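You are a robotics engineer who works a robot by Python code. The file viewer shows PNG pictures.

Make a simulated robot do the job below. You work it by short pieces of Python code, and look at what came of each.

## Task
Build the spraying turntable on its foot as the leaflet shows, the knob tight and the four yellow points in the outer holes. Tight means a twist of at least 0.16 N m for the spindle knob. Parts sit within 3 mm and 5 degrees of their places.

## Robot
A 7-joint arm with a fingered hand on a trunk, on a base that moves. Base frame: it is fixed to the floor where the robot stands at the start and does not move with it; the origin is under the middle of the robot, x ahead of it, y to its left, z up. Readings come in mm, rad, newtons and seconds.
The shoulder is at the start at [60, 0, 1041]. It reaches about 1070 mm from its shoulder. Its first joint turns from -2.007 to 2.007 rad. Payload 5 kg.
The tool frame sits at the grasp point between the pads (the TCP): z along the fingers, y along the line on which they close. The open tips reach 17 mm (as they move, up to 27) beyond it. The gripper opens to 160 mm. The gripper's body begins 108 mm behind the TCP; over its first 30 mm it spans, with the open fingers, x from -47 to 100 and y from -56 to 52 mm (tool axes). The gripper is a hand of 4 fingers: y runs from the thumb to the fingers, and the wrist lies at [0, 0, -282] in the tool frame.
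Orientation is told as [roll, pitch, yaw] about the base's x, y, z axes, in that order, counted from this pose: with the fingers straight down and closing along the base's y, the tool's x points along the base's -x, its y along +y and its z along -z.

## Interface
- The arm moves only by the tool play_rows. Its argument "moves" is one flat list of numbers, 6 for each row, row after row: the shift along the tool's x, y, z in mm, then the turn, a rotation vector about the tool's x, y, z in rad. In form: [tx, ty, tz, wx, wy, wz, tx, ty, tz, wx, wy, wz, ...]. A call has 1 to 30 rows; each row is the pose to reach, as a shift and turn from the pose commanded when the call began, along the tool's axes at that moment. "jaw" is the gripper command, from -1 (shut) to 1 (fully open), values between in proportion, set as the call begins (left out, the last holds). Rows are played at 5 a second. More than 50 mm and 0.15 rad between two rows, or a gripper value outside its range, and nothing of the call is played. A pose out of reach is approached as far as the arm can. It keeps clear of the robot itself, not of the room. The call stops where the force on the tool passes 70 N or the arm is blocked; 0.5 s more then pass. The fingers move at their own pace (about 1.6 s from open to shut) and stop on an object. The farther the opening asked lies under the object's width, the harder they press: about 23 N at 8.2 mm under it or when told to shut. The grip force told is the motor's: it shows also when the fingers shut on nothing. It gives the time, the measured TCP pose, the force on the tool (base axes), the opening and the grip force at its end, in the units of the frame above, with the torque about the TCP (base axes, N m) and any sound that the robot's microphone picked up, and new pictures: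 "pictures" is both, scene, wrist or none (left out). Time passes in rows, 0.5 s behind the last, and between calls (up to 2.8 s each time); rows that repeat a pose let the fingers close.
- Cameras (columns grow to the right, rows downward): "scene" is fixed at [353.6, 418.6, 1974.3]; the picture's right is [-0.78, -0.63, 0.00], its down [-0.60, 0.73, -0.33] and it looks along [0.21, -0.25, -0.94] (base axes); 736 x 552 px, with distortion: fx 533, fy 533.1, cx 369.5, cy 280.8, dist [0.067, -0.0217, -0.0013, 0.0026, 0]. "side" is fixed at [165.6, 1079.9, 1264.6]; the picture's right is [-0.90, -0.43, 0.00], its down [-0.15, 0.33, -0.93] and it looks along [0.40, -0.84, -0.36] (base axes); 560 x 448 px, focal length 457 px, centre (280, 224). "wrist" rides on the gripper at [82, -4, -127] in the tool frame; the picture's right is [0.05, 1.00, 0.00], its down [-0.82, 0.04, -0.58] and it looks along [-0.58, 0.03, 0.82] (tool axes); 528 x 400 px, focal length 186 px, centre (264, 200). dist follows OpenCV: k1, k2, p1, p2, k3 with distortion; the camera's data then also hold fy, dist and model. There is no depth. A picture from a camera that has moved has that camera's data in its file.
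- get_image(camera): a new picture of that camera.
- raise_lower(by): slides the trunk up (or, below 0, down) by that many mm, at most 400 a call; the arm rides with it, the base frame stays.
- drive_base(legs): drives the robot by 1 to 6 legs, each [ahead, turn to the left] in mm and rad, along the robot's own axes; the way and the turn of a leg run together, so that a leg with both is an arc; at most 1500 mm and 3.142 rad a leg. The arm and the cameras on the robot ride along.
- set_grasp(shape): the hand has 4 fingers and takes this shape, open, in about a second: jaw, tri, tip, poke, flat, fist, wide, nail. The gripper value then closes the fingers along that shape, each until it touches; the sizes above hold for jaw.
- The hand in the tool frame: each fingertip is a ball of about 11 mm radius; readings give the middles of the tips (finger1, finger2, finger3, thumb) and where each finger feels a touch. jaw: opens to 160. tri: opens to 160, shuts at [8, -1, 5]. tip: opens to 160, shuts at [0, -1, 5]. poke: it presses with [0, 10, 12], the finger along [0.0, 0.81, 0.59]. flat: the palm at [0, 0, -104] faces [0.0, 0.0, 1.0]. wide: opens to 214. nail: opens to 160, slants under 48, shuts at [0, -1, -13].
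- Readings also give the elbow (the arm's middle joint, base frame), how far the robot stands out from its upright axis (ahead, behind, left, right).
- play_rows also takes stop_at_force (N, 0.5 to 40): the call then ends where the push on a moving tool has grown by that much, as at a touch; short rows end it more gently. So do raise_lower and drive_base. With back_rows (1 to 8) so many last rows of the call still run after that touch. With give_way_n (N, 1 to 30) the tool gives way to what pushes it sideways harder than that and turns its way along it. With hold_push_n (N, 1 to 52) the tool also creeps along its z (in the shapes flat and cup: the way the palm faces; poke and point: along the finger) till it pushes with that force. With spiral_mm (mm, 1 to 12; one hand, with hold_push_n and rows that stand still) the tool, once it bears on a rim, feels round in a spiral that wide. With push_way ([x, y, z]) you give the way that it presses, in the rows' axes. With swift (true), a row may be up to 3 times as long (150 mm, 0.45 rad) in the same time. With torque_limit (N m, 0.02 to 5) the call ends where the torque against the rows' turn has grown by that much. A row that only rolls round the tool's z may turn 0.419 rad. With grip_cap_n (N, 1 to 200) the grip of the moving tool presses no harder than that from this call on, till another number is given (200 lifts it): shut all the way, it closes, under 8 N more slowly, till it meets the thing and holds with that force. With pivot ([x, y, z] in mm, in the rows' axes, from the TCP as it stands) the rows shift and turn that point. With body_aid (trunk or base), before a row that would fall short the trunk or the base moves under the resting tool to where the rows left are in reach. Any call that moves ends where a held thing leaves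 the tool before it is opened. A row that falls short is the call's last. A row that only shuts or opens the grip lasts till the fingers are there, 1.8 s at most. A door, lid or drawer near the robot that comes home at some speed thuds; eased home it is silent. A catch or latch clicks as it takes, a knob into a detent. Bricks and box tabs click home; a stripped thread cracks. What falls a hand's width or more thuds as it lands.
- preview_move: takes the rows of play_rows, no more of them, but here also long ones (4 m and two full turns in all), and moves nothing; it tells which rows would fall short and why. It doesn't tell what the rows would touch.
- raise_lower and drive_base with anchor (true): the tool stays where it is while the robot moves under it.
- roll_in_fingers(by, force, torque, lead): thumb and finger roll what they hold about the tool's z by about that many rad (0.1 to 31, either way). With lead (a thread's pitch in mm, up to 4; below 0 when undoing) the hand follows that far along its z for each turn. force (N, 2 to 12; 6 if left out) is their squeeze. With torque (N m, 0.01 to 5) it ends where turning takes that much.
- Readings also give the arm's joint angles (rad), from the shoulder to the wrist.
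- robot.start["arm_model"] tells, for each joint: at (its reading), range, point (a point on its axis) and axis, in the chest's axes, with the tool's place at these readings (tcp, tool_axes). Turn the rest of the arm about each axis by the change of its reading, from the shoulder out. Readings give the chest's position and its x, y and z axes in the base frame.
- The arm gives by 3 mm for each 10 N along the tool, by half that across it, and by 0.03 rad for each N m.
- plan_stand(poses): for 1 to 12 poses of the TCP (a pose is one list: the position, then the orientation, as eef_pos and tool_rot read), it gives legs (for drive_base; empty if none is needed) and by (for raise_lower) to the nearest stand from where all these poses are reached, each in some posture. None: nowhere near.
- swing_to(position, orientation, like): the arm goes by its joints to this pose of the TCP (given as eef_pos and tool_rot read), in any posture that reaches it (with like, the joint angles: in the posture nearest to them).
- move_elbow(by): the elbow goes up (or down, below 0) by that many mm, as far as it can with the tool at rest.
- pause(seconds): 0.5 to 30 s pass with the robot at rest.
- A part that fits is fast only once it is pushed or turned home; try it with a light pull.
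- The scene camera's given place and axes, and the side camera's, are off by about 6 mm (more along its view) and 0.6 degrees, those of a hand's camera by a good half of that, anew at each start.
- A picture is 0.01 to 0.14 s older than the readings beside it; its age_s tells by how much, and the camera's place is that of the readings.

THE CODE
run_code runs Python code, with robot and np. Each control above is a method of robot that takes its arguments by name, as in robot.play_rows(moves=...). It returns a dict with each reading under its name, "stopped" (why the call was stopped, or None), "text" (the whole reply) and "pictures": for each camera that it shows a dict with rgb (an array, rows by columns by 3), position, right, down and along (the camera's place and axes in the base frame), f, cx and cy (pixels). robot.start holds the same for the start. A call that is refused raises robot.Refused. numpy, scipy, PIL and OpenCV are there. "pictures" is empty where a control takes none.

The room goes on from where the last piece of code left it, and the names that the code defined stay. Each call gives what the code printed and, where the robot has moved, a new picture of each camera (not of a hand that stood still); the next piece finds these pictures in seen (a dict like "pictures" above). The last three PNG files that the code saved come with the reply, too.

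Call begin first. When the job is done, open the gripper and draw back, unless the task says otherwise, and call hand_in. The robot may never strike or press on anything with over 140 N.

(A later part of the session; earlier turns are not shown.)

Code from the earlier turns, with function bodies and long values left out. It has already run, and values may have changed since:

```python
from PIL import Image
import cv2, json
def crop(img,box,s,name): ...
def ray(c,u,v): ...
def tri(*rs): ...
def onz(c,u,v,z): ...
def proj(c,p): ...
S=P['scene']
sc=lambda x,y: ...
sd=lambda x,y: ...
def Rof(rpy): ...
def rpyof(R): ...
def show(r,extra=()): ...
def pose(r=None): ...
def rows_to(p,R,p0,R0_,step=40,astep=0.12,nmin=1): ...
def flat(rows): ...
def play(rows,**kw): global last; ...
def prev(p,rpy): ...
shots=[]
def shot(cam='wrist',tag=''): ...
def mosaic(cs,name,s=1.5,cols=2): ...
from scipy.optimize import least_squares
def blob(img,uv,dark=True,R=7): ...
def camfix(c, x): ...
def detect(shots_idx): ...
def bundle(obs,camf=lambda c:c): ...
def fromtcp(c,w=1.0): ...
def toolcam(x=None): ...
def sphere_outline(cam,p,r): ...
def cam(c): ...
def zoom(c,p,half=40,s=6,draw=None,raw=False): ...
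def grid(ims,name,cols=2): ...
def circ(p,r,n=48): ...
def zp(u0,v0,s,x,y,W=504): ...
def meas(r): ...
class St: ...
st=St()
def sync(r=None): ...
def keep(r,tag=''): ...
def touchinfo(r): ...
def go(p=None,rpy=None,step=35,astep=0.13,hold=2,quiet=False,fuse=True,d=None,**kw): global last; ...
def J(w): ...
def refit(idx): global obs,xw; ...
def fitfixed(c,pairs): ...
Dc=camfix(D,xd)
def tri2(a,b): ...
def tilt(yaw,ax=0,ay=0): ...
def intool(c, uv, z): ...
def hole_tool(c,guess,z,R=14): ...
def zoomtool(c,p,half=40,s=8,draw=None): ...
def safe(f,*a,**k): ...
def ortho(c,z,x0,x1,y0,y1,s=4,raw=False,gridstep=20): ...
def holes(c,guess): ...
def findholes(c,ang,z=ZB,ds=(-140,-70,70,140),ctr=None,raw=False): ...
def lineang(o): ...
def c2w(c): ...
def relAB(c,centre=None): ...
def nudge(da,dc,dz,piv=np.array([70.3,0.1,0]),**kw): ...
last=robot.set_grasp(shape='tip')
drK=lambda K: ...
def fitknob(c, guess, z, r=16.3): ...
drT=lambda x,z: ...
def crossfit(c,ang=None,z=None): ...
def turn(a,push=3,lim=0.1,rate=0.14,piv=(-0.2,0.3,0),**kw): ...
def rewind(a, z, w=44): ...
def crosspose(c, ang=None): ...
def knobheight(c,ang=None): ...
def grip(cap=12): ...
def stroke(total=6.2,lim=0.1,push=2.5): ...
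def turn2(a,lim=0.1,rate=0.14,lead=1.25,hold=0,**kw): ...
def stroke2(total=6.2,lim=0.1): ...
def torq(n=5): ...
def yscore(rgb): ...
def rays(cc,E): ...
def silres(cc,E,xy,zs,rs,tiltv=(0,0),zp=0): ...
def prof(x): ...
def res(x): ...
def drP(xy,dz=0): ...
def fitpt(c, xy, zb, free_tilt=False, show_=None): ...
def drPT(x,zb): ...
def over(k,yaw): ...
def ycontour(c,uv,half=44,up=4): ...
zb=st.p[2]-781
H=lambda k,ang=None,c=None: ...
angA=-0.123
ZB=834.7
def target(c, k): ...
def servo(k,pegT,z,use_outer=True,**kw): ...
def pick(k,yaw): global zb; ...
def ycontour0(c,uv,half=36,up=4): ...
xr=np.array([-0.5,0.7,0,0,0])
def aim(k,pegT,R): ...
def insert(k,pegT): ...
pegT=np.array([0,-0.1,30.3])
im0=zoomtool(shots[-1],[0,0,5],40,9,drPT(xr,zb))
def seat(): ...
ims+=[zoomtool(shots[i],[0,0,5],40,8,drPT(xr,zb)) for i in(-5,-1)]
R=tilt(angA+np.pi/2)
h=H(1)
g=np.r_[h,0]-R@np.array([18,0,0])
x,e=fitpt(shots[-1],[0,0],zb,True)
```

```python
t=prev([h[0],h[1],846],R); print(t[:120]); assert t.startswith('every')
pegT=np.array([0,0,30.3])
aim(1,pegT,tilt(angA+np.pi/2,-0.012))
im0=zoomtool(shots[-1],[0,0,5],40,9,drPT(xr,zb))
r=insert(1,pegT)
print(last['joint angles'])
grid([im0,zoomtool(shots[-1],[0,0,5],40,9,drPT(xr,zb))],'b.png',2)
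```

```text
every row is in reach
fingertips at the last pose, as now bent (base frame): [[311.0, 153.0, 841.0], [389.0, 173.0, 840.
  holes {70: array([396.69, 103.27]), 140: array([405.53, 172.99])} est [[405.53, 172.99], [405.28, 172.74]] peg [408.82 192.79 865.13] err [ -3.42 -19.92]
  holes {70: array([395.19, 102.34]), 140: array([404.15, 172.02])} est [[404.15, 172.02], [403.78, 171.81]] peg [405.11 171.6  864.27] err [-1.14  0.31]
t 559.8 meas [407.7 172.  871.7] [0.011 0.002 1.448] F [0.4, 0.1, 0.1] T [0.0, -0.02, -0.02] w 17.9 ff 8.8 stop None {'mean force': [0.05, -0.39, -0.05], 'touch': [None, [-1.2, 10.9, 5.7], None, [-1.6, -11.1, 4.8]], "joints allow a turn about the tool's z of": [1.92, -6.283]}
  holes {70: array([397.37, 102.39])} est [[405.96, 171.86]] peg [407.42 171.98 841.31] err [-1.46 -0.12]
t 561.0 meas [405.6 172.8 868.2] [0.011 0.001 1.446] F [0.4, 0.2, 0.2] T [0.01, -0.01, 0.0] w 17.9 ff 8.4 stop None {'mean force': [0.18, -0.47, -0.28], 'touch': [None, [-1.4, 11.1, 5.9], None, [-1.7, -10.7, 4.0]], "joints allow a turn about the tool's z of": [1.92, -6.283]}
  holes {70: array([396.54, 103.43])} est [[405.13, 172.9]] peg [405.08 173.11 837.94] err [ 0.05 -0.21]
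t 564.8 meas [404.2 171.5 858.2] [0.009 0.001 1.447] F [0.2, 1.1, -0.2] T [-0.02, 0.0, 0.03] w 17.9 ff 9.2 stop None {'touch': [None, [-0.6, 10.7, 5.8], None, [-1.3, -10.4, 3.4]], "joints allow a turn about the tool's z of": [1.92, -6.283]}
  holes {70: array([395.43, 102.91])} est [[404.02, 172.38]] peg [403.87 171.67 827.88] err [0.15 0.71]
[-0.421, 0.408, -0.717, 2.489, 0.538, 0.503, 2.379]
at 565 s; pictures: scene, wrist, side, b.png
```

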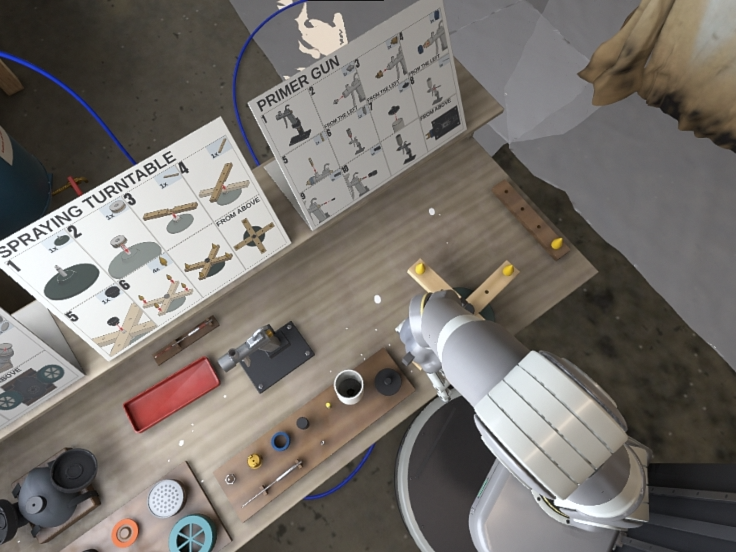

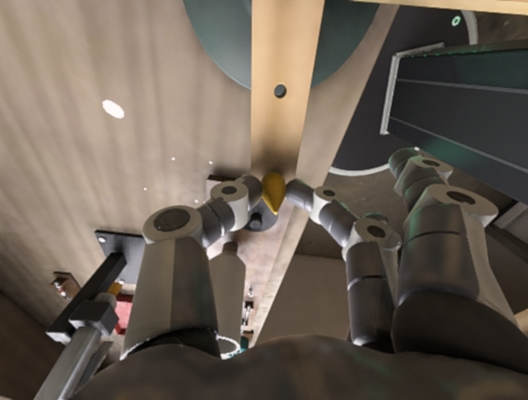

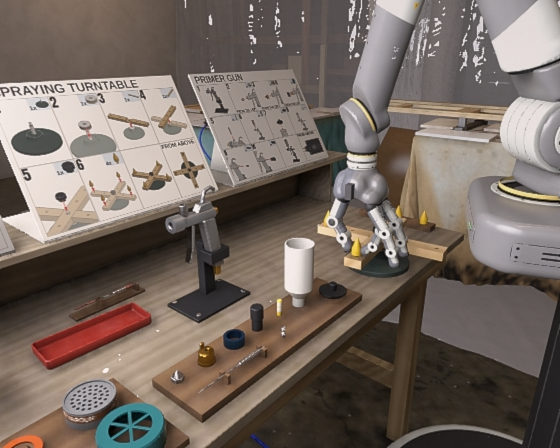

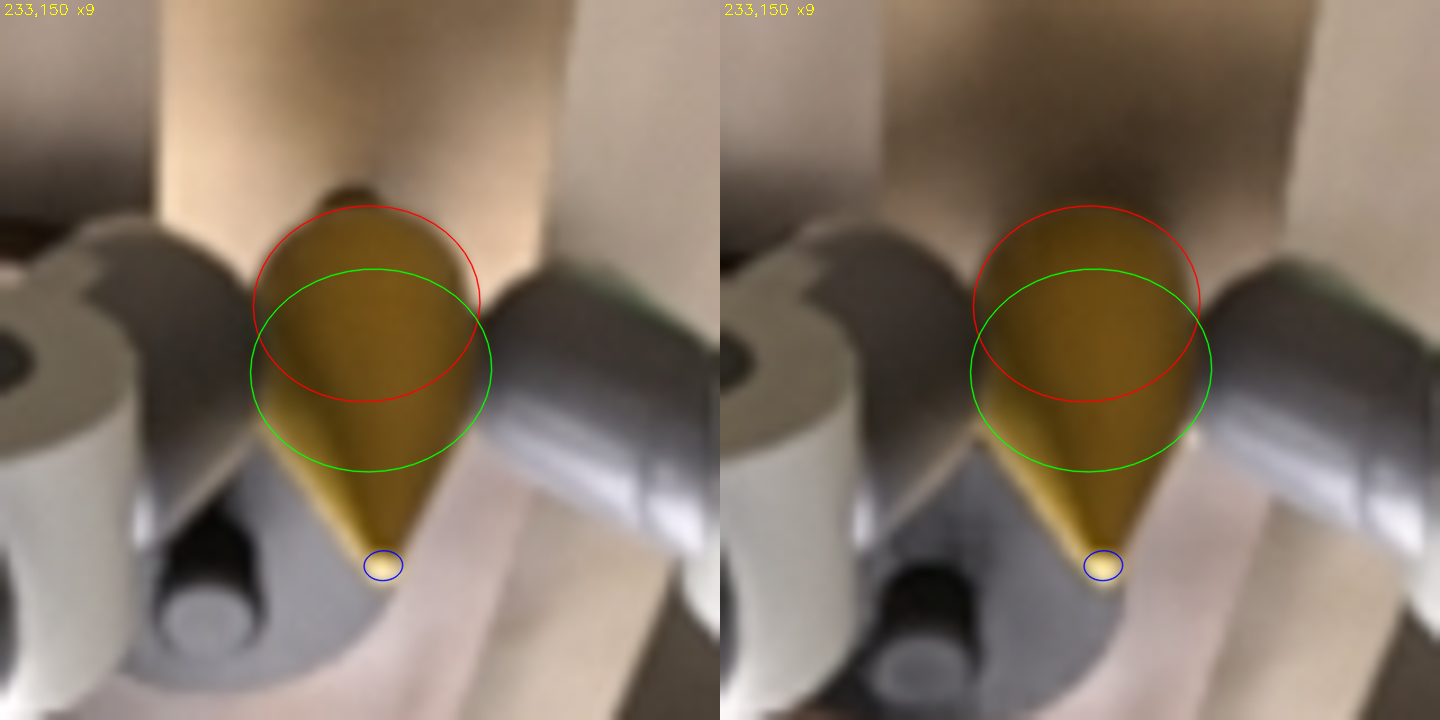

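```python
seat()
ims=[zoom(shots[-2],np.r_[H(1),850],40,8,drP(H(1),ZB-781)),zoom(dict(Dc,rgb=robot.get_image(camera='side')['pictures']['side']['rgb']),np.r_[H(1),850],20,16,drP(H(1),ZB-781),raw=True)]
go([410,20,950],tilt(-4.1),step=25,quiet=True)
go([390,-120,950],tilt(-3.3),step=25)
c=shots[-1]
print([onz(cam(shots[5]),u/1.5,v/1.5,0).round() for u,v in((75,330),(105,388))])
grid(ims,'b.png',2)
Image.fromarray(ortho(c,0,-1000,400,-600,900,0.7,gridstep=200)).save('a.png')
```

```text
t 568.6 meas [405.5 171.6 848.2] [0.012 0.003 1.446] F [-0.5, 0.9, 0.8] T [-0.01, 0.02, 0.0] w 17.9 ff 9.0 stop None {'mean force': [-0.2, 0.08, -0.12], 'touch': [None, [-1.1, 10.9, 5.8], None, [-1.5, -11.2, 3.5]], "joints allow a turn about the tool's z of": [1.745, -6.283]}
t 571.1 meas [405.7 171.4 850.5] [0.01  0.001 1.447] F [-0.6, -0.2, -0.4] T [-0.01, 0.01, 0.0] w 24.6 ff 0.1 stop None {'mean force': [0.22, -0.07, -0.25], "joints allow a turn about the tool's z of": [1.745, -6.283]}
t 575.0 meas [403.8 171.7 900.8] [0.01  0.001 1.447] F [0.2, 0.8, 0.1] T [0.01, -0.01, 0.02] w 40.4 ff 0.2 stop None {'mean force': [-0.18, -0.86, -0.56], "joints allow a turn about the tool's z of": [2.094, -6.283]}
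t 579.9 meas [ 390.5 -118.9  948.1] [-0.001  0.002  2.984] F [0.6, 0.0, 0.4] T [-0.02, -0.02, 0.01] w 40.4 ff 0.2 stop None {'mean force': [0.13, 0.04, 0.1], "joints allow a turn about the tool's z of": [4.363, -4.189]}
[array([-415., 1396.,    0.]), array([-863., 1525.,    0.])]
at 580 s; pictures: scene, wrist, side, b.png, a.png
```

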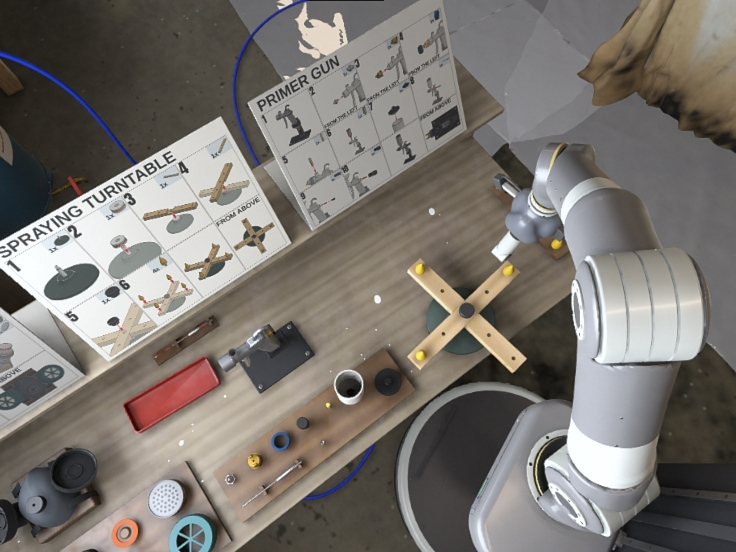

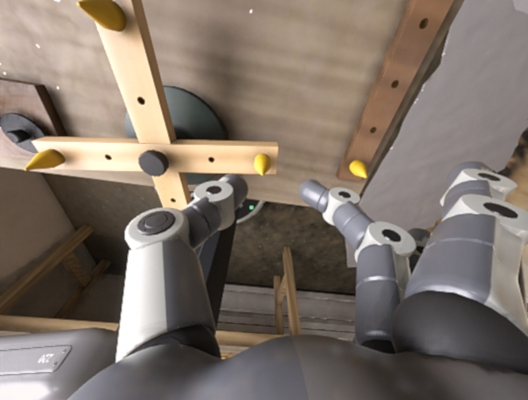

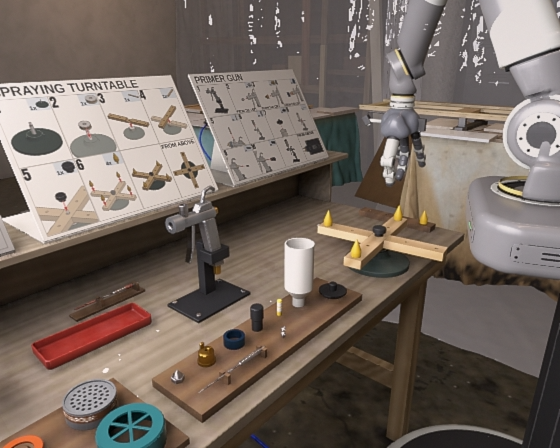

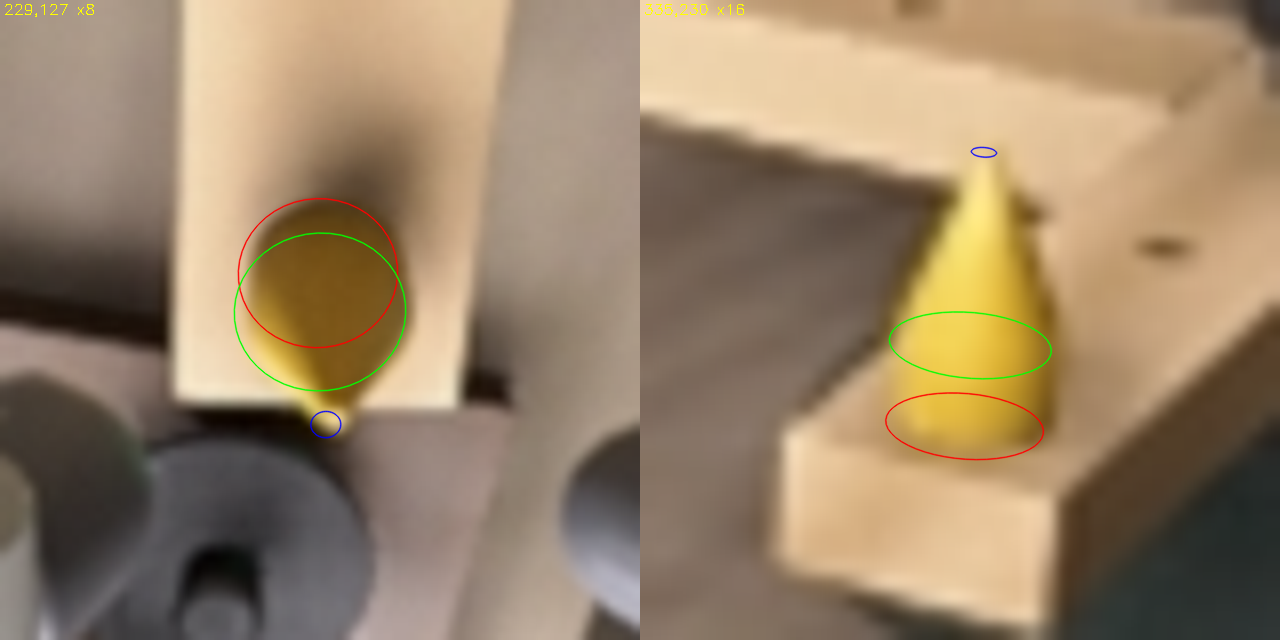

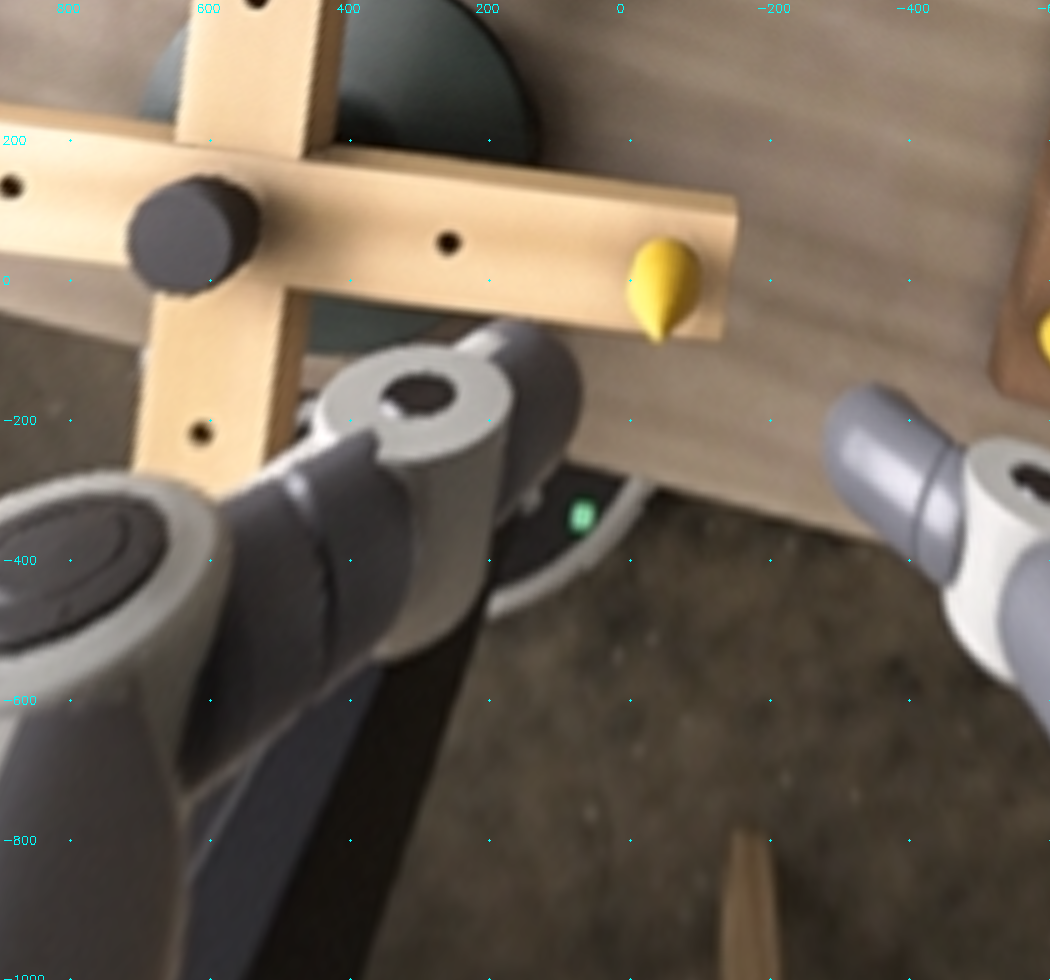

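```python
last=robot.drive_base(legs=[[-140,0]],stop_at_force=10); show(last,['robot x, y, heading','chest position']); assert not last['stopped']
sync()
go([300,-220,930],tilt(-3.396),step=25)
x=pick(4,-3.396)
R=tilt(angA+np.pi); h=H(2); g=np.r_[h,0]-R@np.array([18,0,0])
go([240,-110,930],R,step=20)
t=prev([g[0],g[1],930],R); print(t[:60]); assert t.startswith('every')
t=prev([h[0],h[1],846],R); print(t[:60]); assert t.startswith('every')
go([g[0],g[1],930],R,step=20)
go([g[0],g[1],895],R,step=10)
print(last['joint angles'],last['elbow'])
print(crossfit(shots[-1])); x,e=fitpt(shots[-1],[0,0],zb,True); print(x)
grid([zoomtool(shots[i],[0,0,5],40,9,drPT(xr,zb)) for i in(-3,-1)],'b.png',2)
```

```text
t 583.2 pos [251.7, -137.4, 947.4] rot [0.001, 0.001, 2.979] F [0.6, -0.5, 0.0] T [0.0, 0.01, 0.0] w 40.4 ff 0.0 stop None
   robot x, y, heading [-111.7, 195.2, 0.114]
   chest position [-110.8, 192.1, 1141.5]
t 584.6 meas [ 298.2 -220.   931.2] [0.001 0.002 2.885] F [0.0, 0.3, 0.4] T [0.01, 0.01, 0.0] w 40.4 ff 0.1 stop None {'mean force': [0.41, -0.35, 0.03], "joints allow a turn about the tool's z of": [4.189, -4.189]}
t 589.3 meas [ 324.4 -258.2  812.5] [0.001 0.002 2.884] F [0.2, -0.7, -0.8] T [0.04, 0.01, 0.0] w 38.6 ff 0.1 stop None {'mean force': [-0.21, -0.74, 0.03], "joints allow a turn about the tool's z of": [3.491, -4.189]}
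  pt [-1.911  3.038  0.042 -0.02  -0.262] 0.18
t 591.4 meas [ 321.1 -260.5  798.6] [0.001 0.001 2.885] F [1.4, 0.2, -0.3] T [-0.02, 0.02, -0.05] w 38.6 ff 0.1 stop None {'mean force': [0.05, -0.52, 0.21], "joints allow a turn about the tool's z of": [3.491, -4.189]}
  pt [-0.704  0.34   0.044 -0.013 -0.21 ] 0.14
t 592.8 meas [ 321.1 -260.4  798.5] [0.001 0.001 2.885] F [0.3, -0.1, 0.1] T [0.02, 0.01, 0.01] w 31.1 ff 0.1 stop None {'mean force': [0.26, -0.01, 0.03], "joints allow a turn about the tool's z of": [3.316, -4.189]}
  before [-0.255  0.26   0.049 -0.006 -0.284]
t 595.2 meas [ 321.3 -259.6  797.5] [0.001 0.002 2.885] F [-0.1, 0.2, -0.2] T [0.02, -0.03, -0.01] w 17.9 ff 8.8 stop None {'mean force': [0.32, -0.07, 0.16], 'touch': [None, [-2.1, 11.5, 5.9], None, [-2.2, -10.5, 4.6]], "joints allow a turn about the tool's z of": [3.316, -4.189]}
t 597.2 meas [ 320.8 -259.8  805. ] [0.002 0.003 2.884] F [0.9, -0.3, -0.4] T [0.02, -0.02, 0.02] w 17.9 ff 8.8 stop None {'mean force': [0.52, 0.17, 0.17], 'touch': [None, [-2.6, 11.2, 5.6], None, [-1.7, -11.1, 5.3]], "joints allow a turn about the tool's z of": [3.491, -4.189]}
t 599.4 meas [ 321.7 -260.1  821.9] [0.001 0.001 2.885] F [-1.0, 0.2, -0.2] T [-0.03, -0.04, 0.03] w 17.9 ff 8.8 stop None {'mean force': [-0.23, 0.21, 0.03], 'touch': [None, [-2.9, 10.1, 5.9], None, [-2.5, -11.2, 5.2]], "joints allow a turn about the tool's z of": [3.491, -4.189]}
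t 601.3 meas [ 322.9 -258.2  924.5] [0.002 0.001 2.886] F [0.6, 0.0, -0.5] T [-0.02, 0.01, 0.01] w 17.9 ff 8.7 stop None {'mean force': [-0.4, -0.24, 0.18], 'touch': [None, [-1.5, 10.9, 6.0], None, [-2.5, -11.4, 4.5]], "joints allow a turn about the tool's z of": [4.014, -4.014]}
  held [ 0.574  0.445 -0.145  0.013 -1.793] 0.28163114694976876 zb 16.299989088783605
t 603.8 meas [ 240.5 -110.9  932.1] [-0.006 -0.001  3.023] F [0.4, -0.6, 0.4] T [0.0, 0.02, 0.01] w 17.9 ff 8.9 stop None {'mean force': [-0.44, 0.03, -0.2], 'touch': [None, [-2.1, 10.5, 6.0], None, [-1.9, -10.8, 4.9]], "joints allow a turn about the tool's z of": [4.363, -4.189]}
every row is in reach
fingertips at the last pose, as now be
every row is in reach
fingertips at the last pose, as now be
t 606.2 meas [231.6  53.1 931. ] [-0.005 -0.002  3.024] F [0.1, -0.3, -0.5] T [0.02, -0.02, 0.03] w 17.9 ff 8.9 stop None {'mean force': [-0.62, 0.48, -0.21], 'touch': [None, [-2.0, 11.6, 5.9], None, [-2.5, -11.0, 5.4]], "joints allow a turn about the tool's z of": [4.363, -4.014]}
t 607.4 meas [231.9  54.8 894.4] [-0.006 -0.002  3.017] F [0.1, -0.4, -0.1] T [-0.01, -0.02, -0.02] w 17.9 ff 9.1 stop None {'mean force': [0.41, -0.2, -0.89], 'touch': [None, [-2.2, 10.9, 6.2], None, [-2.0, -11.1, 4.8]], "joints allow a turn about the tool's z of": [4.014, -4.887]}
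[0.051, 0.23, -0.567, 2.496, 0.145, 0.545, 0.812] [67.7, 185.3, 1510.4]
{'ang': -0.1296, 's': np.float64(0.9992), 'c': array([387.47,  33.15]), 'n': 2, 'e': np.float64(0.0)}
[ 0.585  0.01  -0.077 -0.005 -1.104]
at 607 s; pictures: scene, wrist, side, b.png
```

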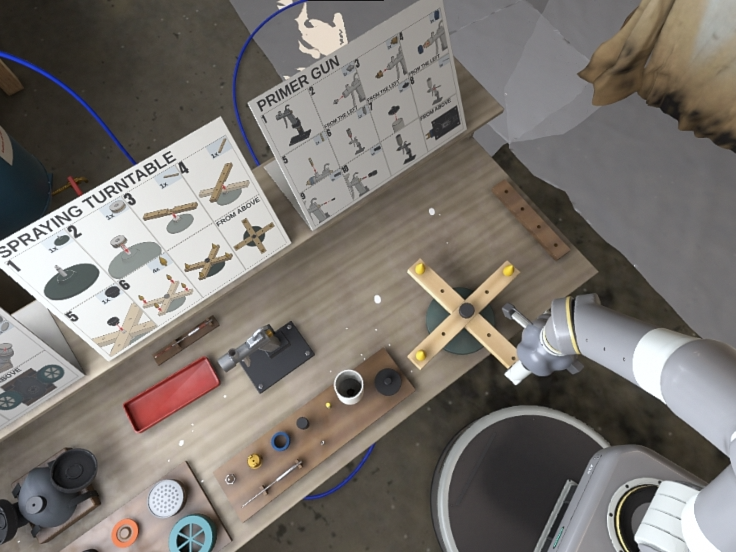

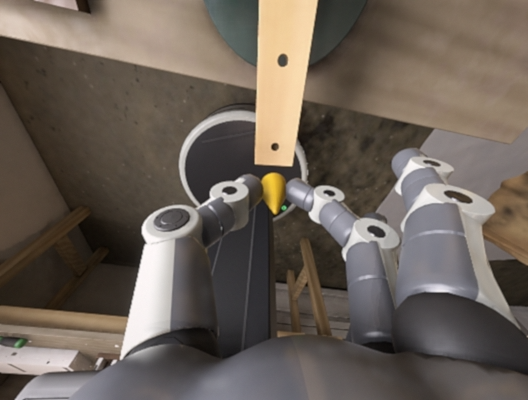

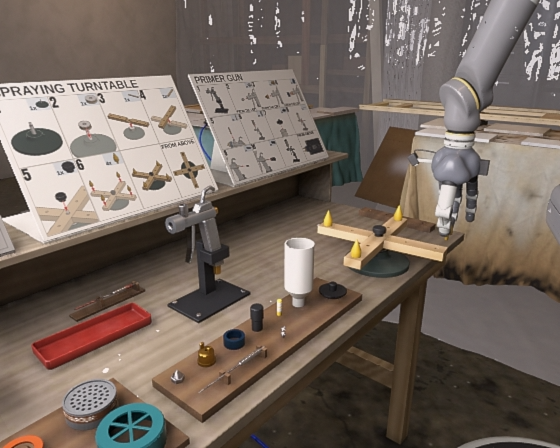

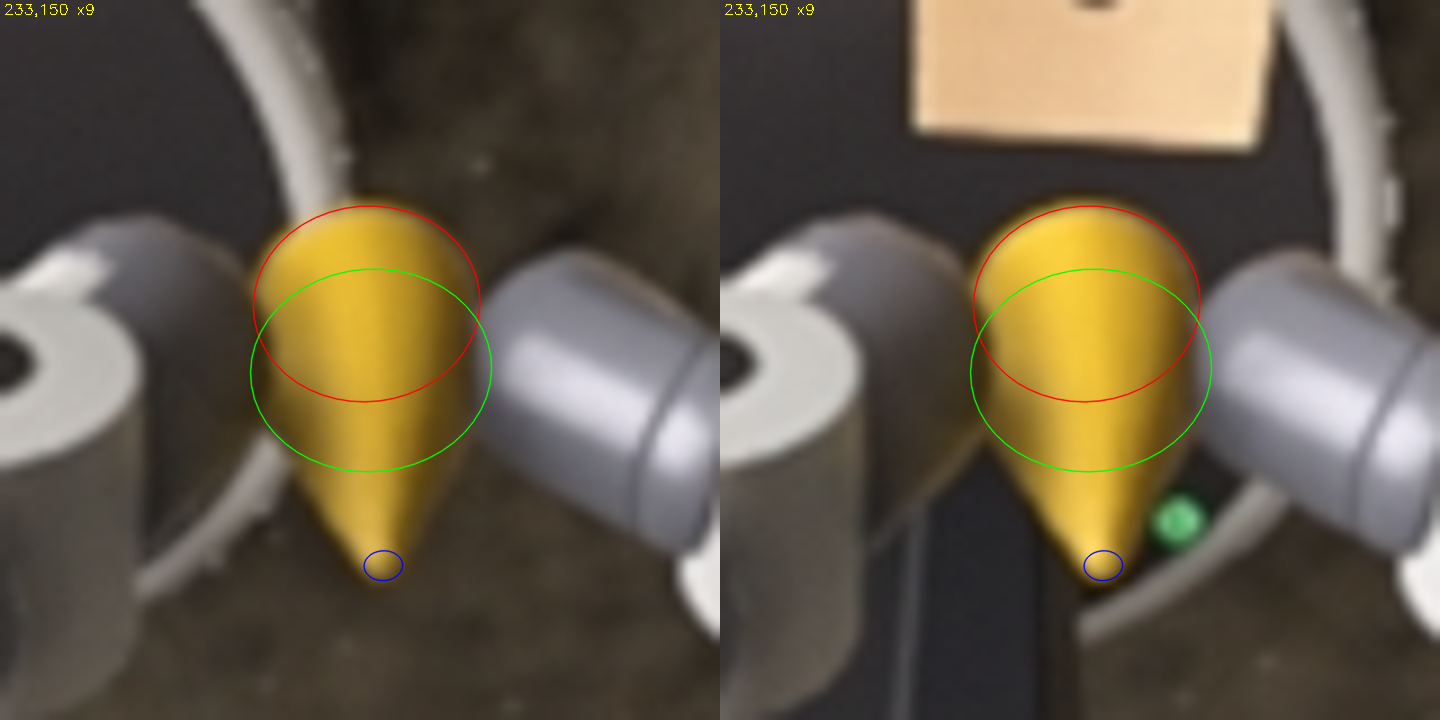

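```python
print([crossfit(c) for c in shots[-3:]])
angA=-0.127
pegT=np.array([-0.4,0.2,30.3])
aim(2,pegT,tilt(angA+np.pi,0,0))
im0=zoomtool(shots[-1],[0,0,5],40,9,drPT(xr,zb))
r=insert(2,pegT)
print(last['joint angles'])
grid([im0,zoomtool(shots[-1],[0,0,5],40,9,drPT(xr,zb))],'b.png',2)
```

```text
[{'ang': -0.1219, 's': np.float64(0.9992), 'c': array([387.43,  32.81]), 'n': 2, 'e': np.float64(0.0)}, {'ang': -0.1259, 's': np.float64(1.0026), 'c': array([387.49,  32.96]), 'n': 2, 'e': np.float64(0.0)}, {'ang': -0.1296, 's': np.float64(0.9992), 'c': array([387.47,  33.15]), 'n': 2, 'e': np.float64(0.0)}]
  holes {70: array([318.11,  42.19]), 140: array([248.75,  51.23])} est [[248.75, 51.23], [248.68, 51.05]] peg [231.15  54.92 864.11] err [17.56 -3.78]
  holes {70: array([318.33,  41.99]), 140: array([249.07,  50.87])} est [[249.07, 50.87], [248.9, 50.85]] peg [249.27  49.73 864.61] err [-0.28  1.13]
t 610.1 meas [249.1  50.2 873.9] [0.001 0.004 3.017] F [0.3, 0.4, 0.1] T [-0.03, 0.03, -0.03] w 17.9 ff 8.5 stop None {'mean force': [0.28, 0.08, -0.35], 'touch': [None, [-1.7, 10.6, 6.0], None, [-2.3, -10.7, 4.9]], "joints allow a turn about the tool's z of": [3.84, -4.887]}
  holes {70: array([317.87,  41.5 ]), 140: array([249.49,  50.31])} est [[248.43, 50.37]] peg [248.79  50.26 843.56] err [-0.36  0.11]
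t 611.3 meas [249.7  50.2 869.2] [0.001 0.004 3.018] F [0.0, 0.0, 0.2] T [0.04, -0.03, 0.03] w 17.9 ff 9.0 stop None {'mean force': [-0.15, -0.39, 0.37], 'touch': [None, [-2.2, 11.7, 6.4], None, [-2.6, -11.4, 5.7]], "joints allow a turn about the tool's z of": [3.84, -4.887]}
  holes {70: array([318.2 ,  41.35])} est [[248.76, 50.21]] peg [249.22  50.17 838.99] err [-0.46  0.04]
t 615.3 meas [249.   49.9 857.6] [0.001 0.005 3.018] F [-0.6, 0.0, -0.3] T [0.02, -0.02, -0.02] w 17.9 ff 9.1 stop None {'touch': [None, [-1.2, 12.0, 5.8], None, [-2.2, -10.7, 4.6]], "joints allow a turn about the tool's z of": [3.84, -4.887]}
  holes {70: array([317.56,  41.46])} est [[248.12, 50.32]] peg [248.72  49.91 827.28] err [-0.6   0.41]
[0.145, 0.361, -0.456, 2.459, 0.319, 0.442, 0.721]
at 615 s; pictures: scene, wrist, side, b.png
```

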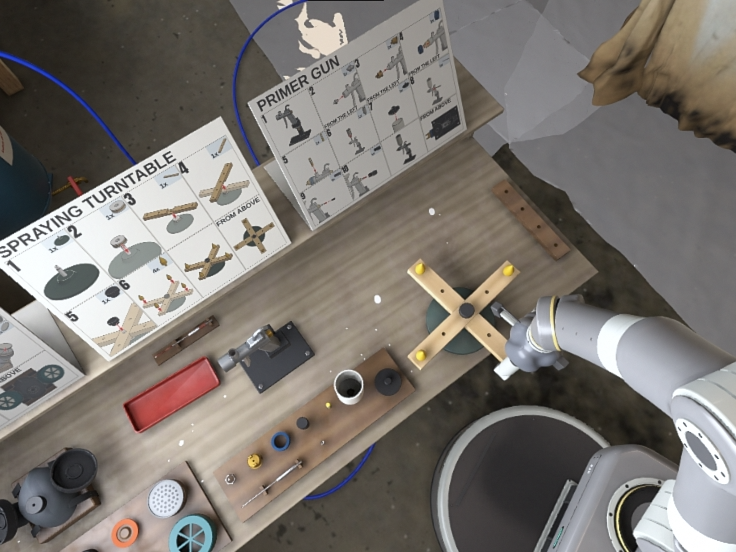

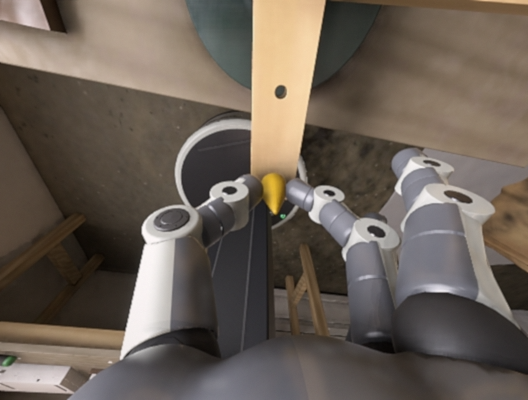

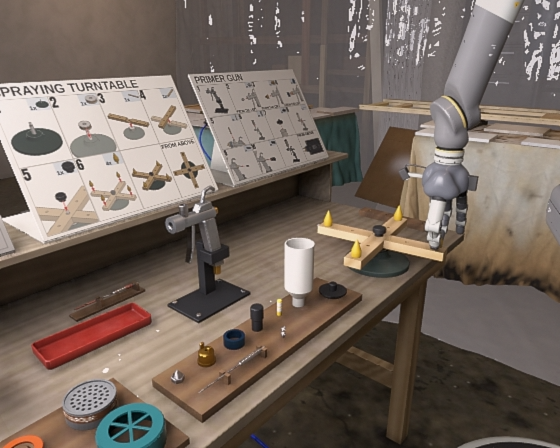

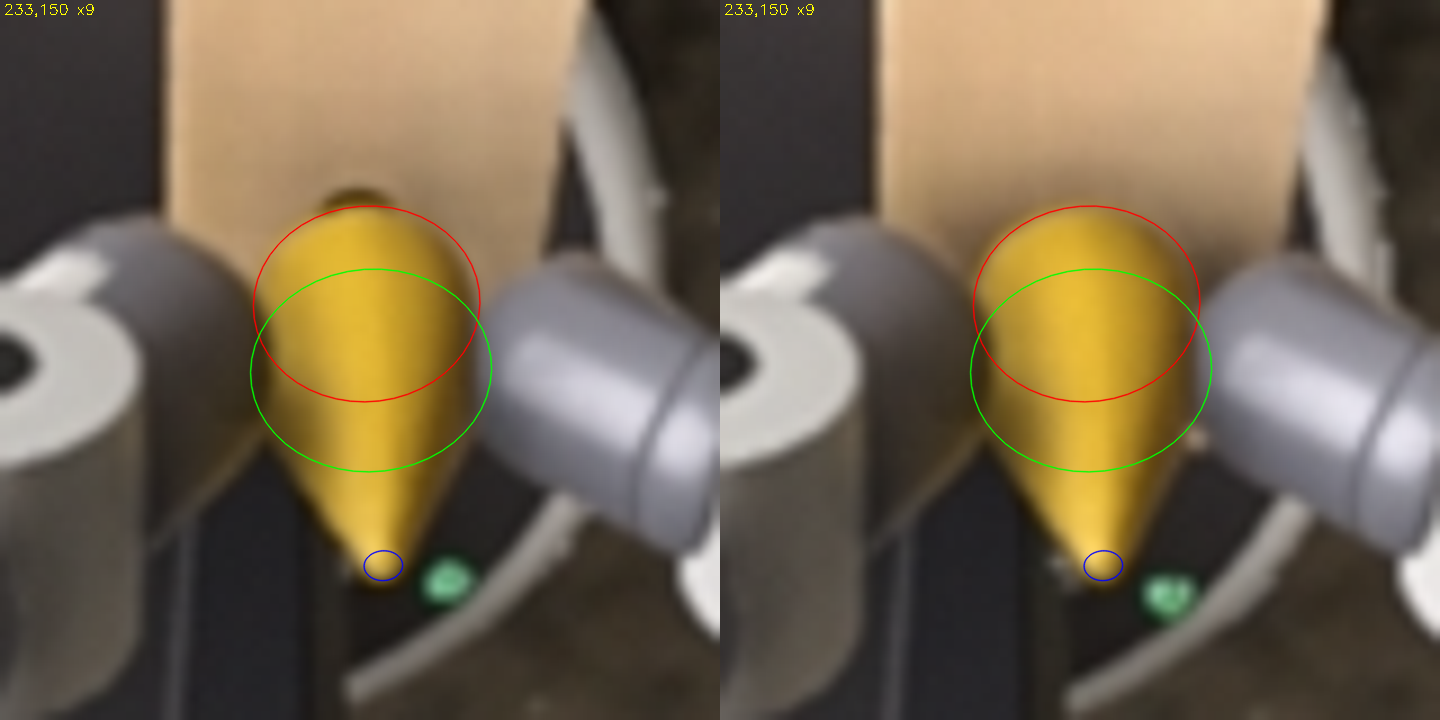

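```python
seat()
n2=len(shots)
go([290,-60,945],tilt(-3.27),step=25,quiet=True)
go([340,-130,945],tilt(-2.4),step=25,quiet=True)
go([400,-20,945],tilt(-1.7),step=25,quiet=True)
go([420,110,950],tilt(-1.7),step=25,quiet=True)
go([440,40,950],tilt(-0.8),step=25,quiet=True)
go([400,30,960],tilt(-0.1),step=25,quiet=True)
go([450,-120,940],tilt(0.3),step=25)
mosaic(shots[n2+1:],'a.png',1.3)
sd_=robot.get_image(camera='side')['pictures']['side']
crop(sd_['rgb'],(300,190,470,290),8,'b.png')
```

```text
t 619.1 meas [250.   51.8 848.9] [0.001 0.004 3.018] F [-0.1, 0.9, 0.7] T [-0.06, -0.01, 0.02] w 18.0 ff 8.8 stop None {'mean force': [0.35, 0.0, 0.97], 'touch': [None, [-1.0, 10.2, 5.8], None, [-1.7, -11.2, 5.0]], "joints allow a turn about the tool's z of": [3.84, -5.061]}
t 621.9 meas [249.5  50.8 851.6] [0.002 0.004 3.016] F [0.4, -0.6, -0.4] T [0.01, 0.0, 0.01] w 25.5 ff 0.2 stop None {'mean force': [-0.07, -0.15, -0.11], "joints allow a turn about the tool's z of": [3.84, -5.061]}
t 625.9 meas [249.3  50.2 900.3] [0.001 0.005 3.017] F [-0.7, 0.4, 0.1] T [0.02, 0.0, -0.01] w 41.1 ff 0.1 stop None {'mean force': [0.0, -0.21, 0.23], "joints allow a turn about the tool's z of": [4.014, -4.887]}
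t 639.2 meas [ 448.8 -119.5  939.9] [0.003 0.004 0.296] F [0.4, 0.0, -0.6] T [0.0, 0.02, -0.01] w 41.2 ff 0.1 stop None {'mean force': [0.61, -0.52, 0.38], "joints allow a turn about the tool's z of": [6.283, -0.698]}
at 639 s; pictures: scene, wrist, side, a.png, b.png
```

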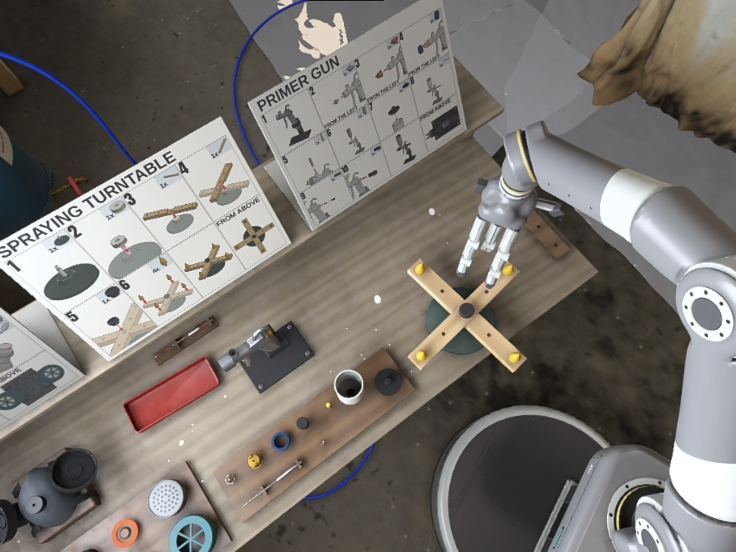

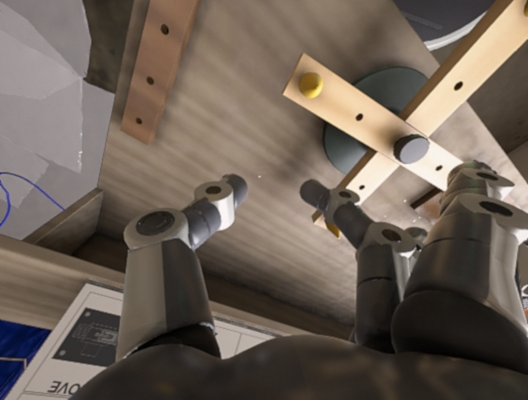

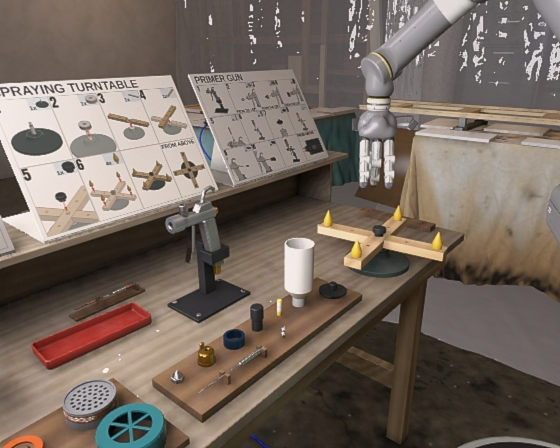

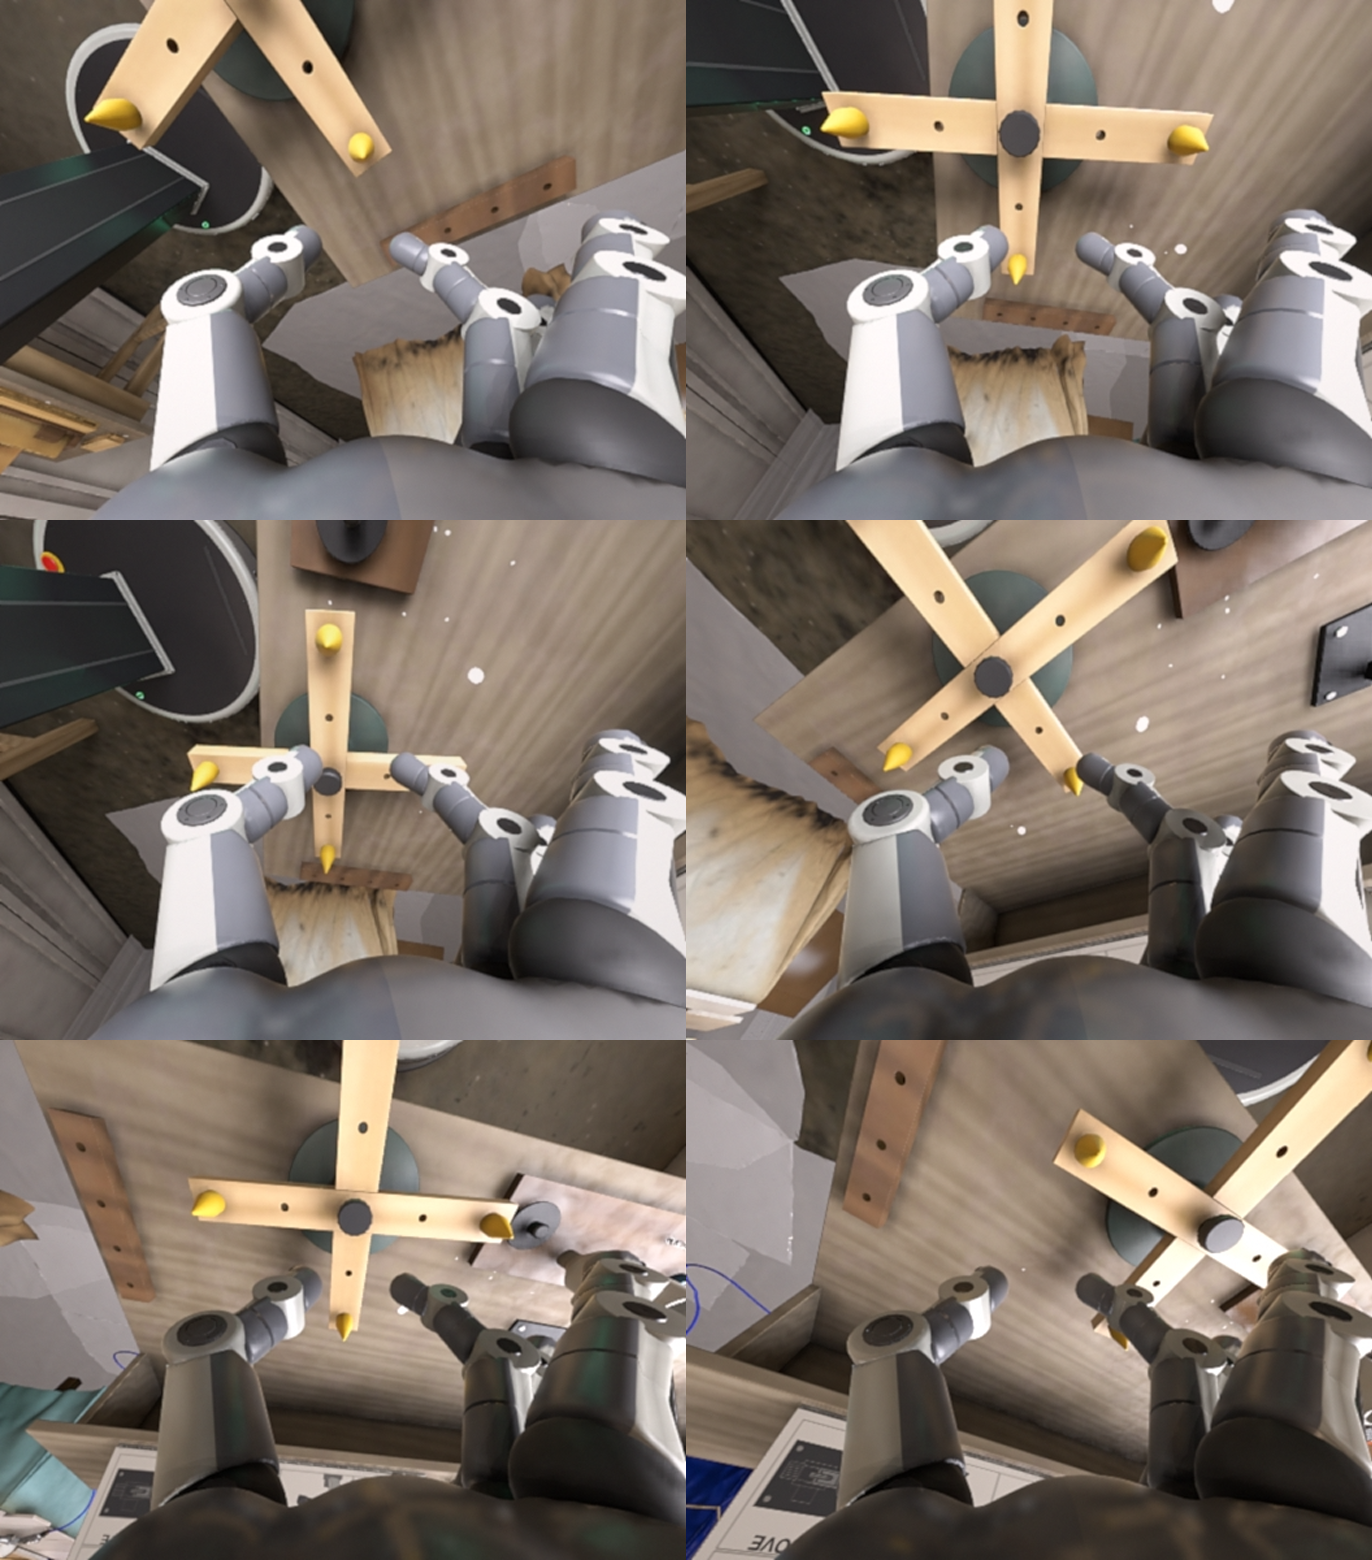

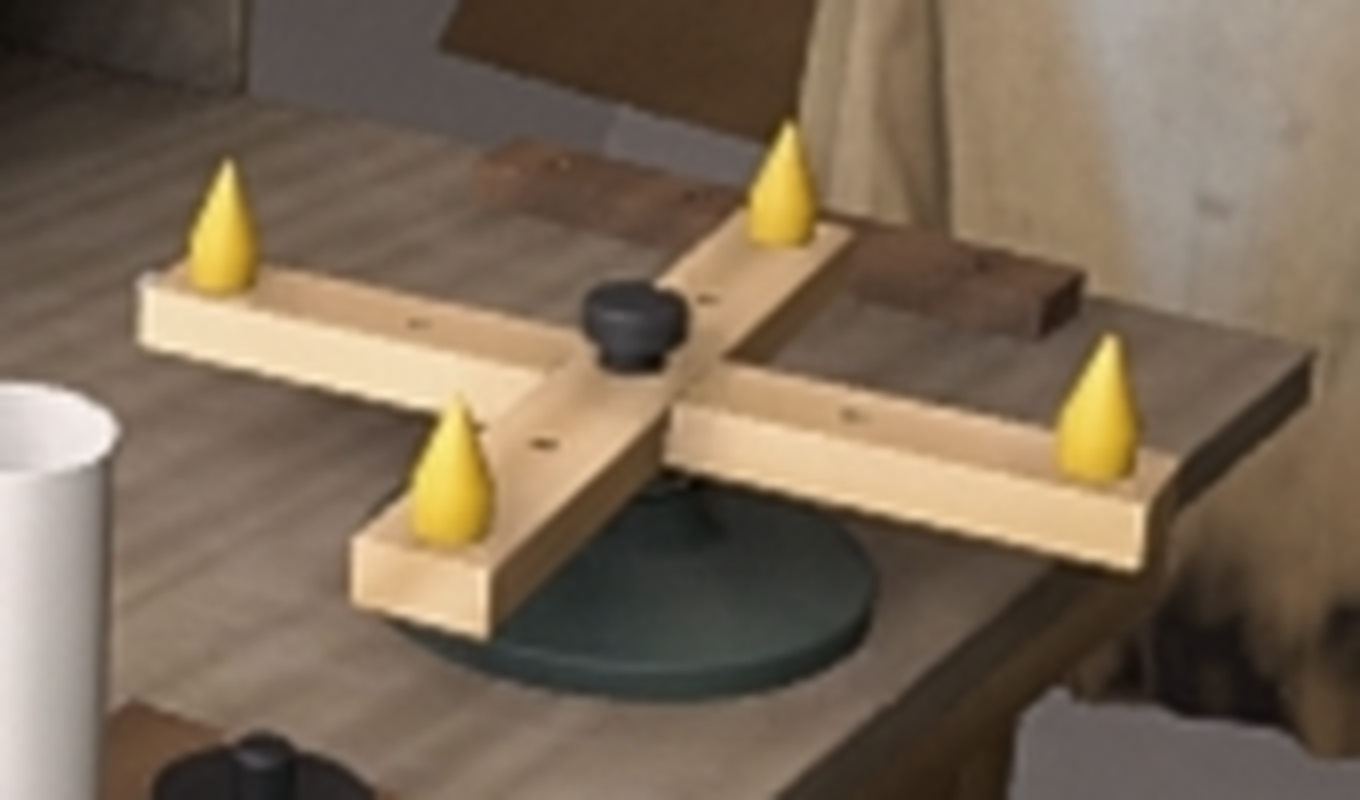

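```python
vis={0:[2,5],1:[3,4,5],2:[1,2,3],3:[1,2,3,4,5,6]}
hs=np.linspace(0,41.5,60); rs=np.interp(hs,[0,12.4,41.5],[10.9,11.1,1.7])
for k,L in vis.items():
    dd=[]
    for j in L:
        c=shots[n2+j]; cc=cam(c); x,n,W=crosspose(c); hk=W([140*np.cos(k*np.pi/2),140*np.sin(k*np.pi/2),0])
        E=ycontour0(c,proj(cc,hk+[0,0,14]),half=36)
        if E is not None and n>=2: dd.append((cc,E,hk))
    f=lambda x: np.concatenate([silres(cc,E,hk[:2]+x[:2],hk[2]+x[2]+hs,rs+x[5],x[3:5],hk[2]+x[2]) for cc,E,hk in dd]+[x[:2]*3,[x[5]*3]])
    s=least_squares(f,np.zeros(6),loss='soft_l1',f_scale=0.3)
    print('point',k,len(dd),'views: offset',s.x[:2].round(1),'base above bar %.1f mm'%s.x[2],'lean %.1f deg'%np.degrees(np.hypot(*s.x[3:5])))
print(knobheight(shots[n2+2]),knobheight(shots[n2+5]))
go([400,-200,1030],tilt(0),step=25,jaw=1)
go([300,-260,1080],tilt(0),step=25)
last=robot.set_grasp(shape='jaw'); last=robot.pause(seconds=3); print(last['text'])
e=robot.get_image(camera='scene')['pictures']['scene']['rgb']
dfi=np.abs(cv2.GaussianBlur(e,(3,3),0).astype(int)-cv2.GaussianBlur(S['rgb'],(3,3),0)).max(2)
Image.fromarray(np.hstack([e,np.repeat(np.clip(dfi*4,0,255).astype(np.uint8)[...,None],3,2)])).save('a.png')
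```

```text
point 0 2 views: offset [-0.1  1. ] base above bar 0.6 mm lean 2.8 deg
point 1 3 views: offset [0.1 1.1] base above bar -0.2 mm lean 0.4 deg
point 2 3 views: offset [-0.3  0.4] base above bar 0.6 mm lean 1.0 deg
point 3 6 views: offset [0.2 0.7] base above bar 0.2 mm lean 0.1 deg
('h 25.44 dy 0.18 r 16.18', array([387.467,  33.181, 834.426,  -0.123,  -0.   ,   0.   ]), 4) ('h 23.33 dy -0.82 r 16.28', array([389.085,  33.501, 833.983,  -0.124,  -0.018,  -0.   ]), 5)
t 640.8 meas [ 401.3 -201.4 1028.9] [ 0.001 -0.005  0.005] F [0.7, -0.1, 0.3] T [0.01, -0.02, 0.01] w 159.4 ff 0.0 stop None {'mean force': [-0.4, -0.23, 0.07], "joints allow a turn about the tool's z of": [6.283, -0.524]}
t 642.7 meas [ 298.7 -260.6 1080.2] [ 0.002 -0.003 -0.003] F [-0.1, -1.0, 0.7] T [0.0, -0.01, 0.02] w 159.4 ff 0.1 stop None {'mean force': [-0.23, 0.01, 0.2], "joints allow a turn about the tool's z of": [6.283, -0.175]}
time_s: 646.6
eef_pos: [299.3, -261.3, 1079.9]
tool_rot: [0.002, -0.003, -0.002]
contact_force: [0.7, 0.6, 0.6]
mean force: [-0.04, -0.02, 0.16]
torque: [-0.02, 0.01, 0.02]
grip_width: 159.4
finger_force: 0.0
shape: jaw
fingertips: [[29.8, 90.9, 5.8], [0.7, 90.8, 6.8], [-30.2, 90.2, 6.4], [0.2, -93.2, 3.3]]
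joint angles: [1.094, 0.438, 0.08, 1.527, -0.429, 1.393, -2.859]
elbow: [65.4, 34.4, 1474.3]
trunk travel left (down, up): [-750.0, 240.0]
robot x, y, heading: [-111.6, 195.2, 0.114]
stands out: [418.0, 302.0, 345.0, 606.0]
chest position: [-111.1, 191.9, 1141.5]
chest axes: [[0.9934, 0.1149, 0.0], [-0.1149, 0.9934, 0.0001], [0.0001, -0.0001, 1.0]]
at 647 s; pictures: scene, wrist, side, a.png
```

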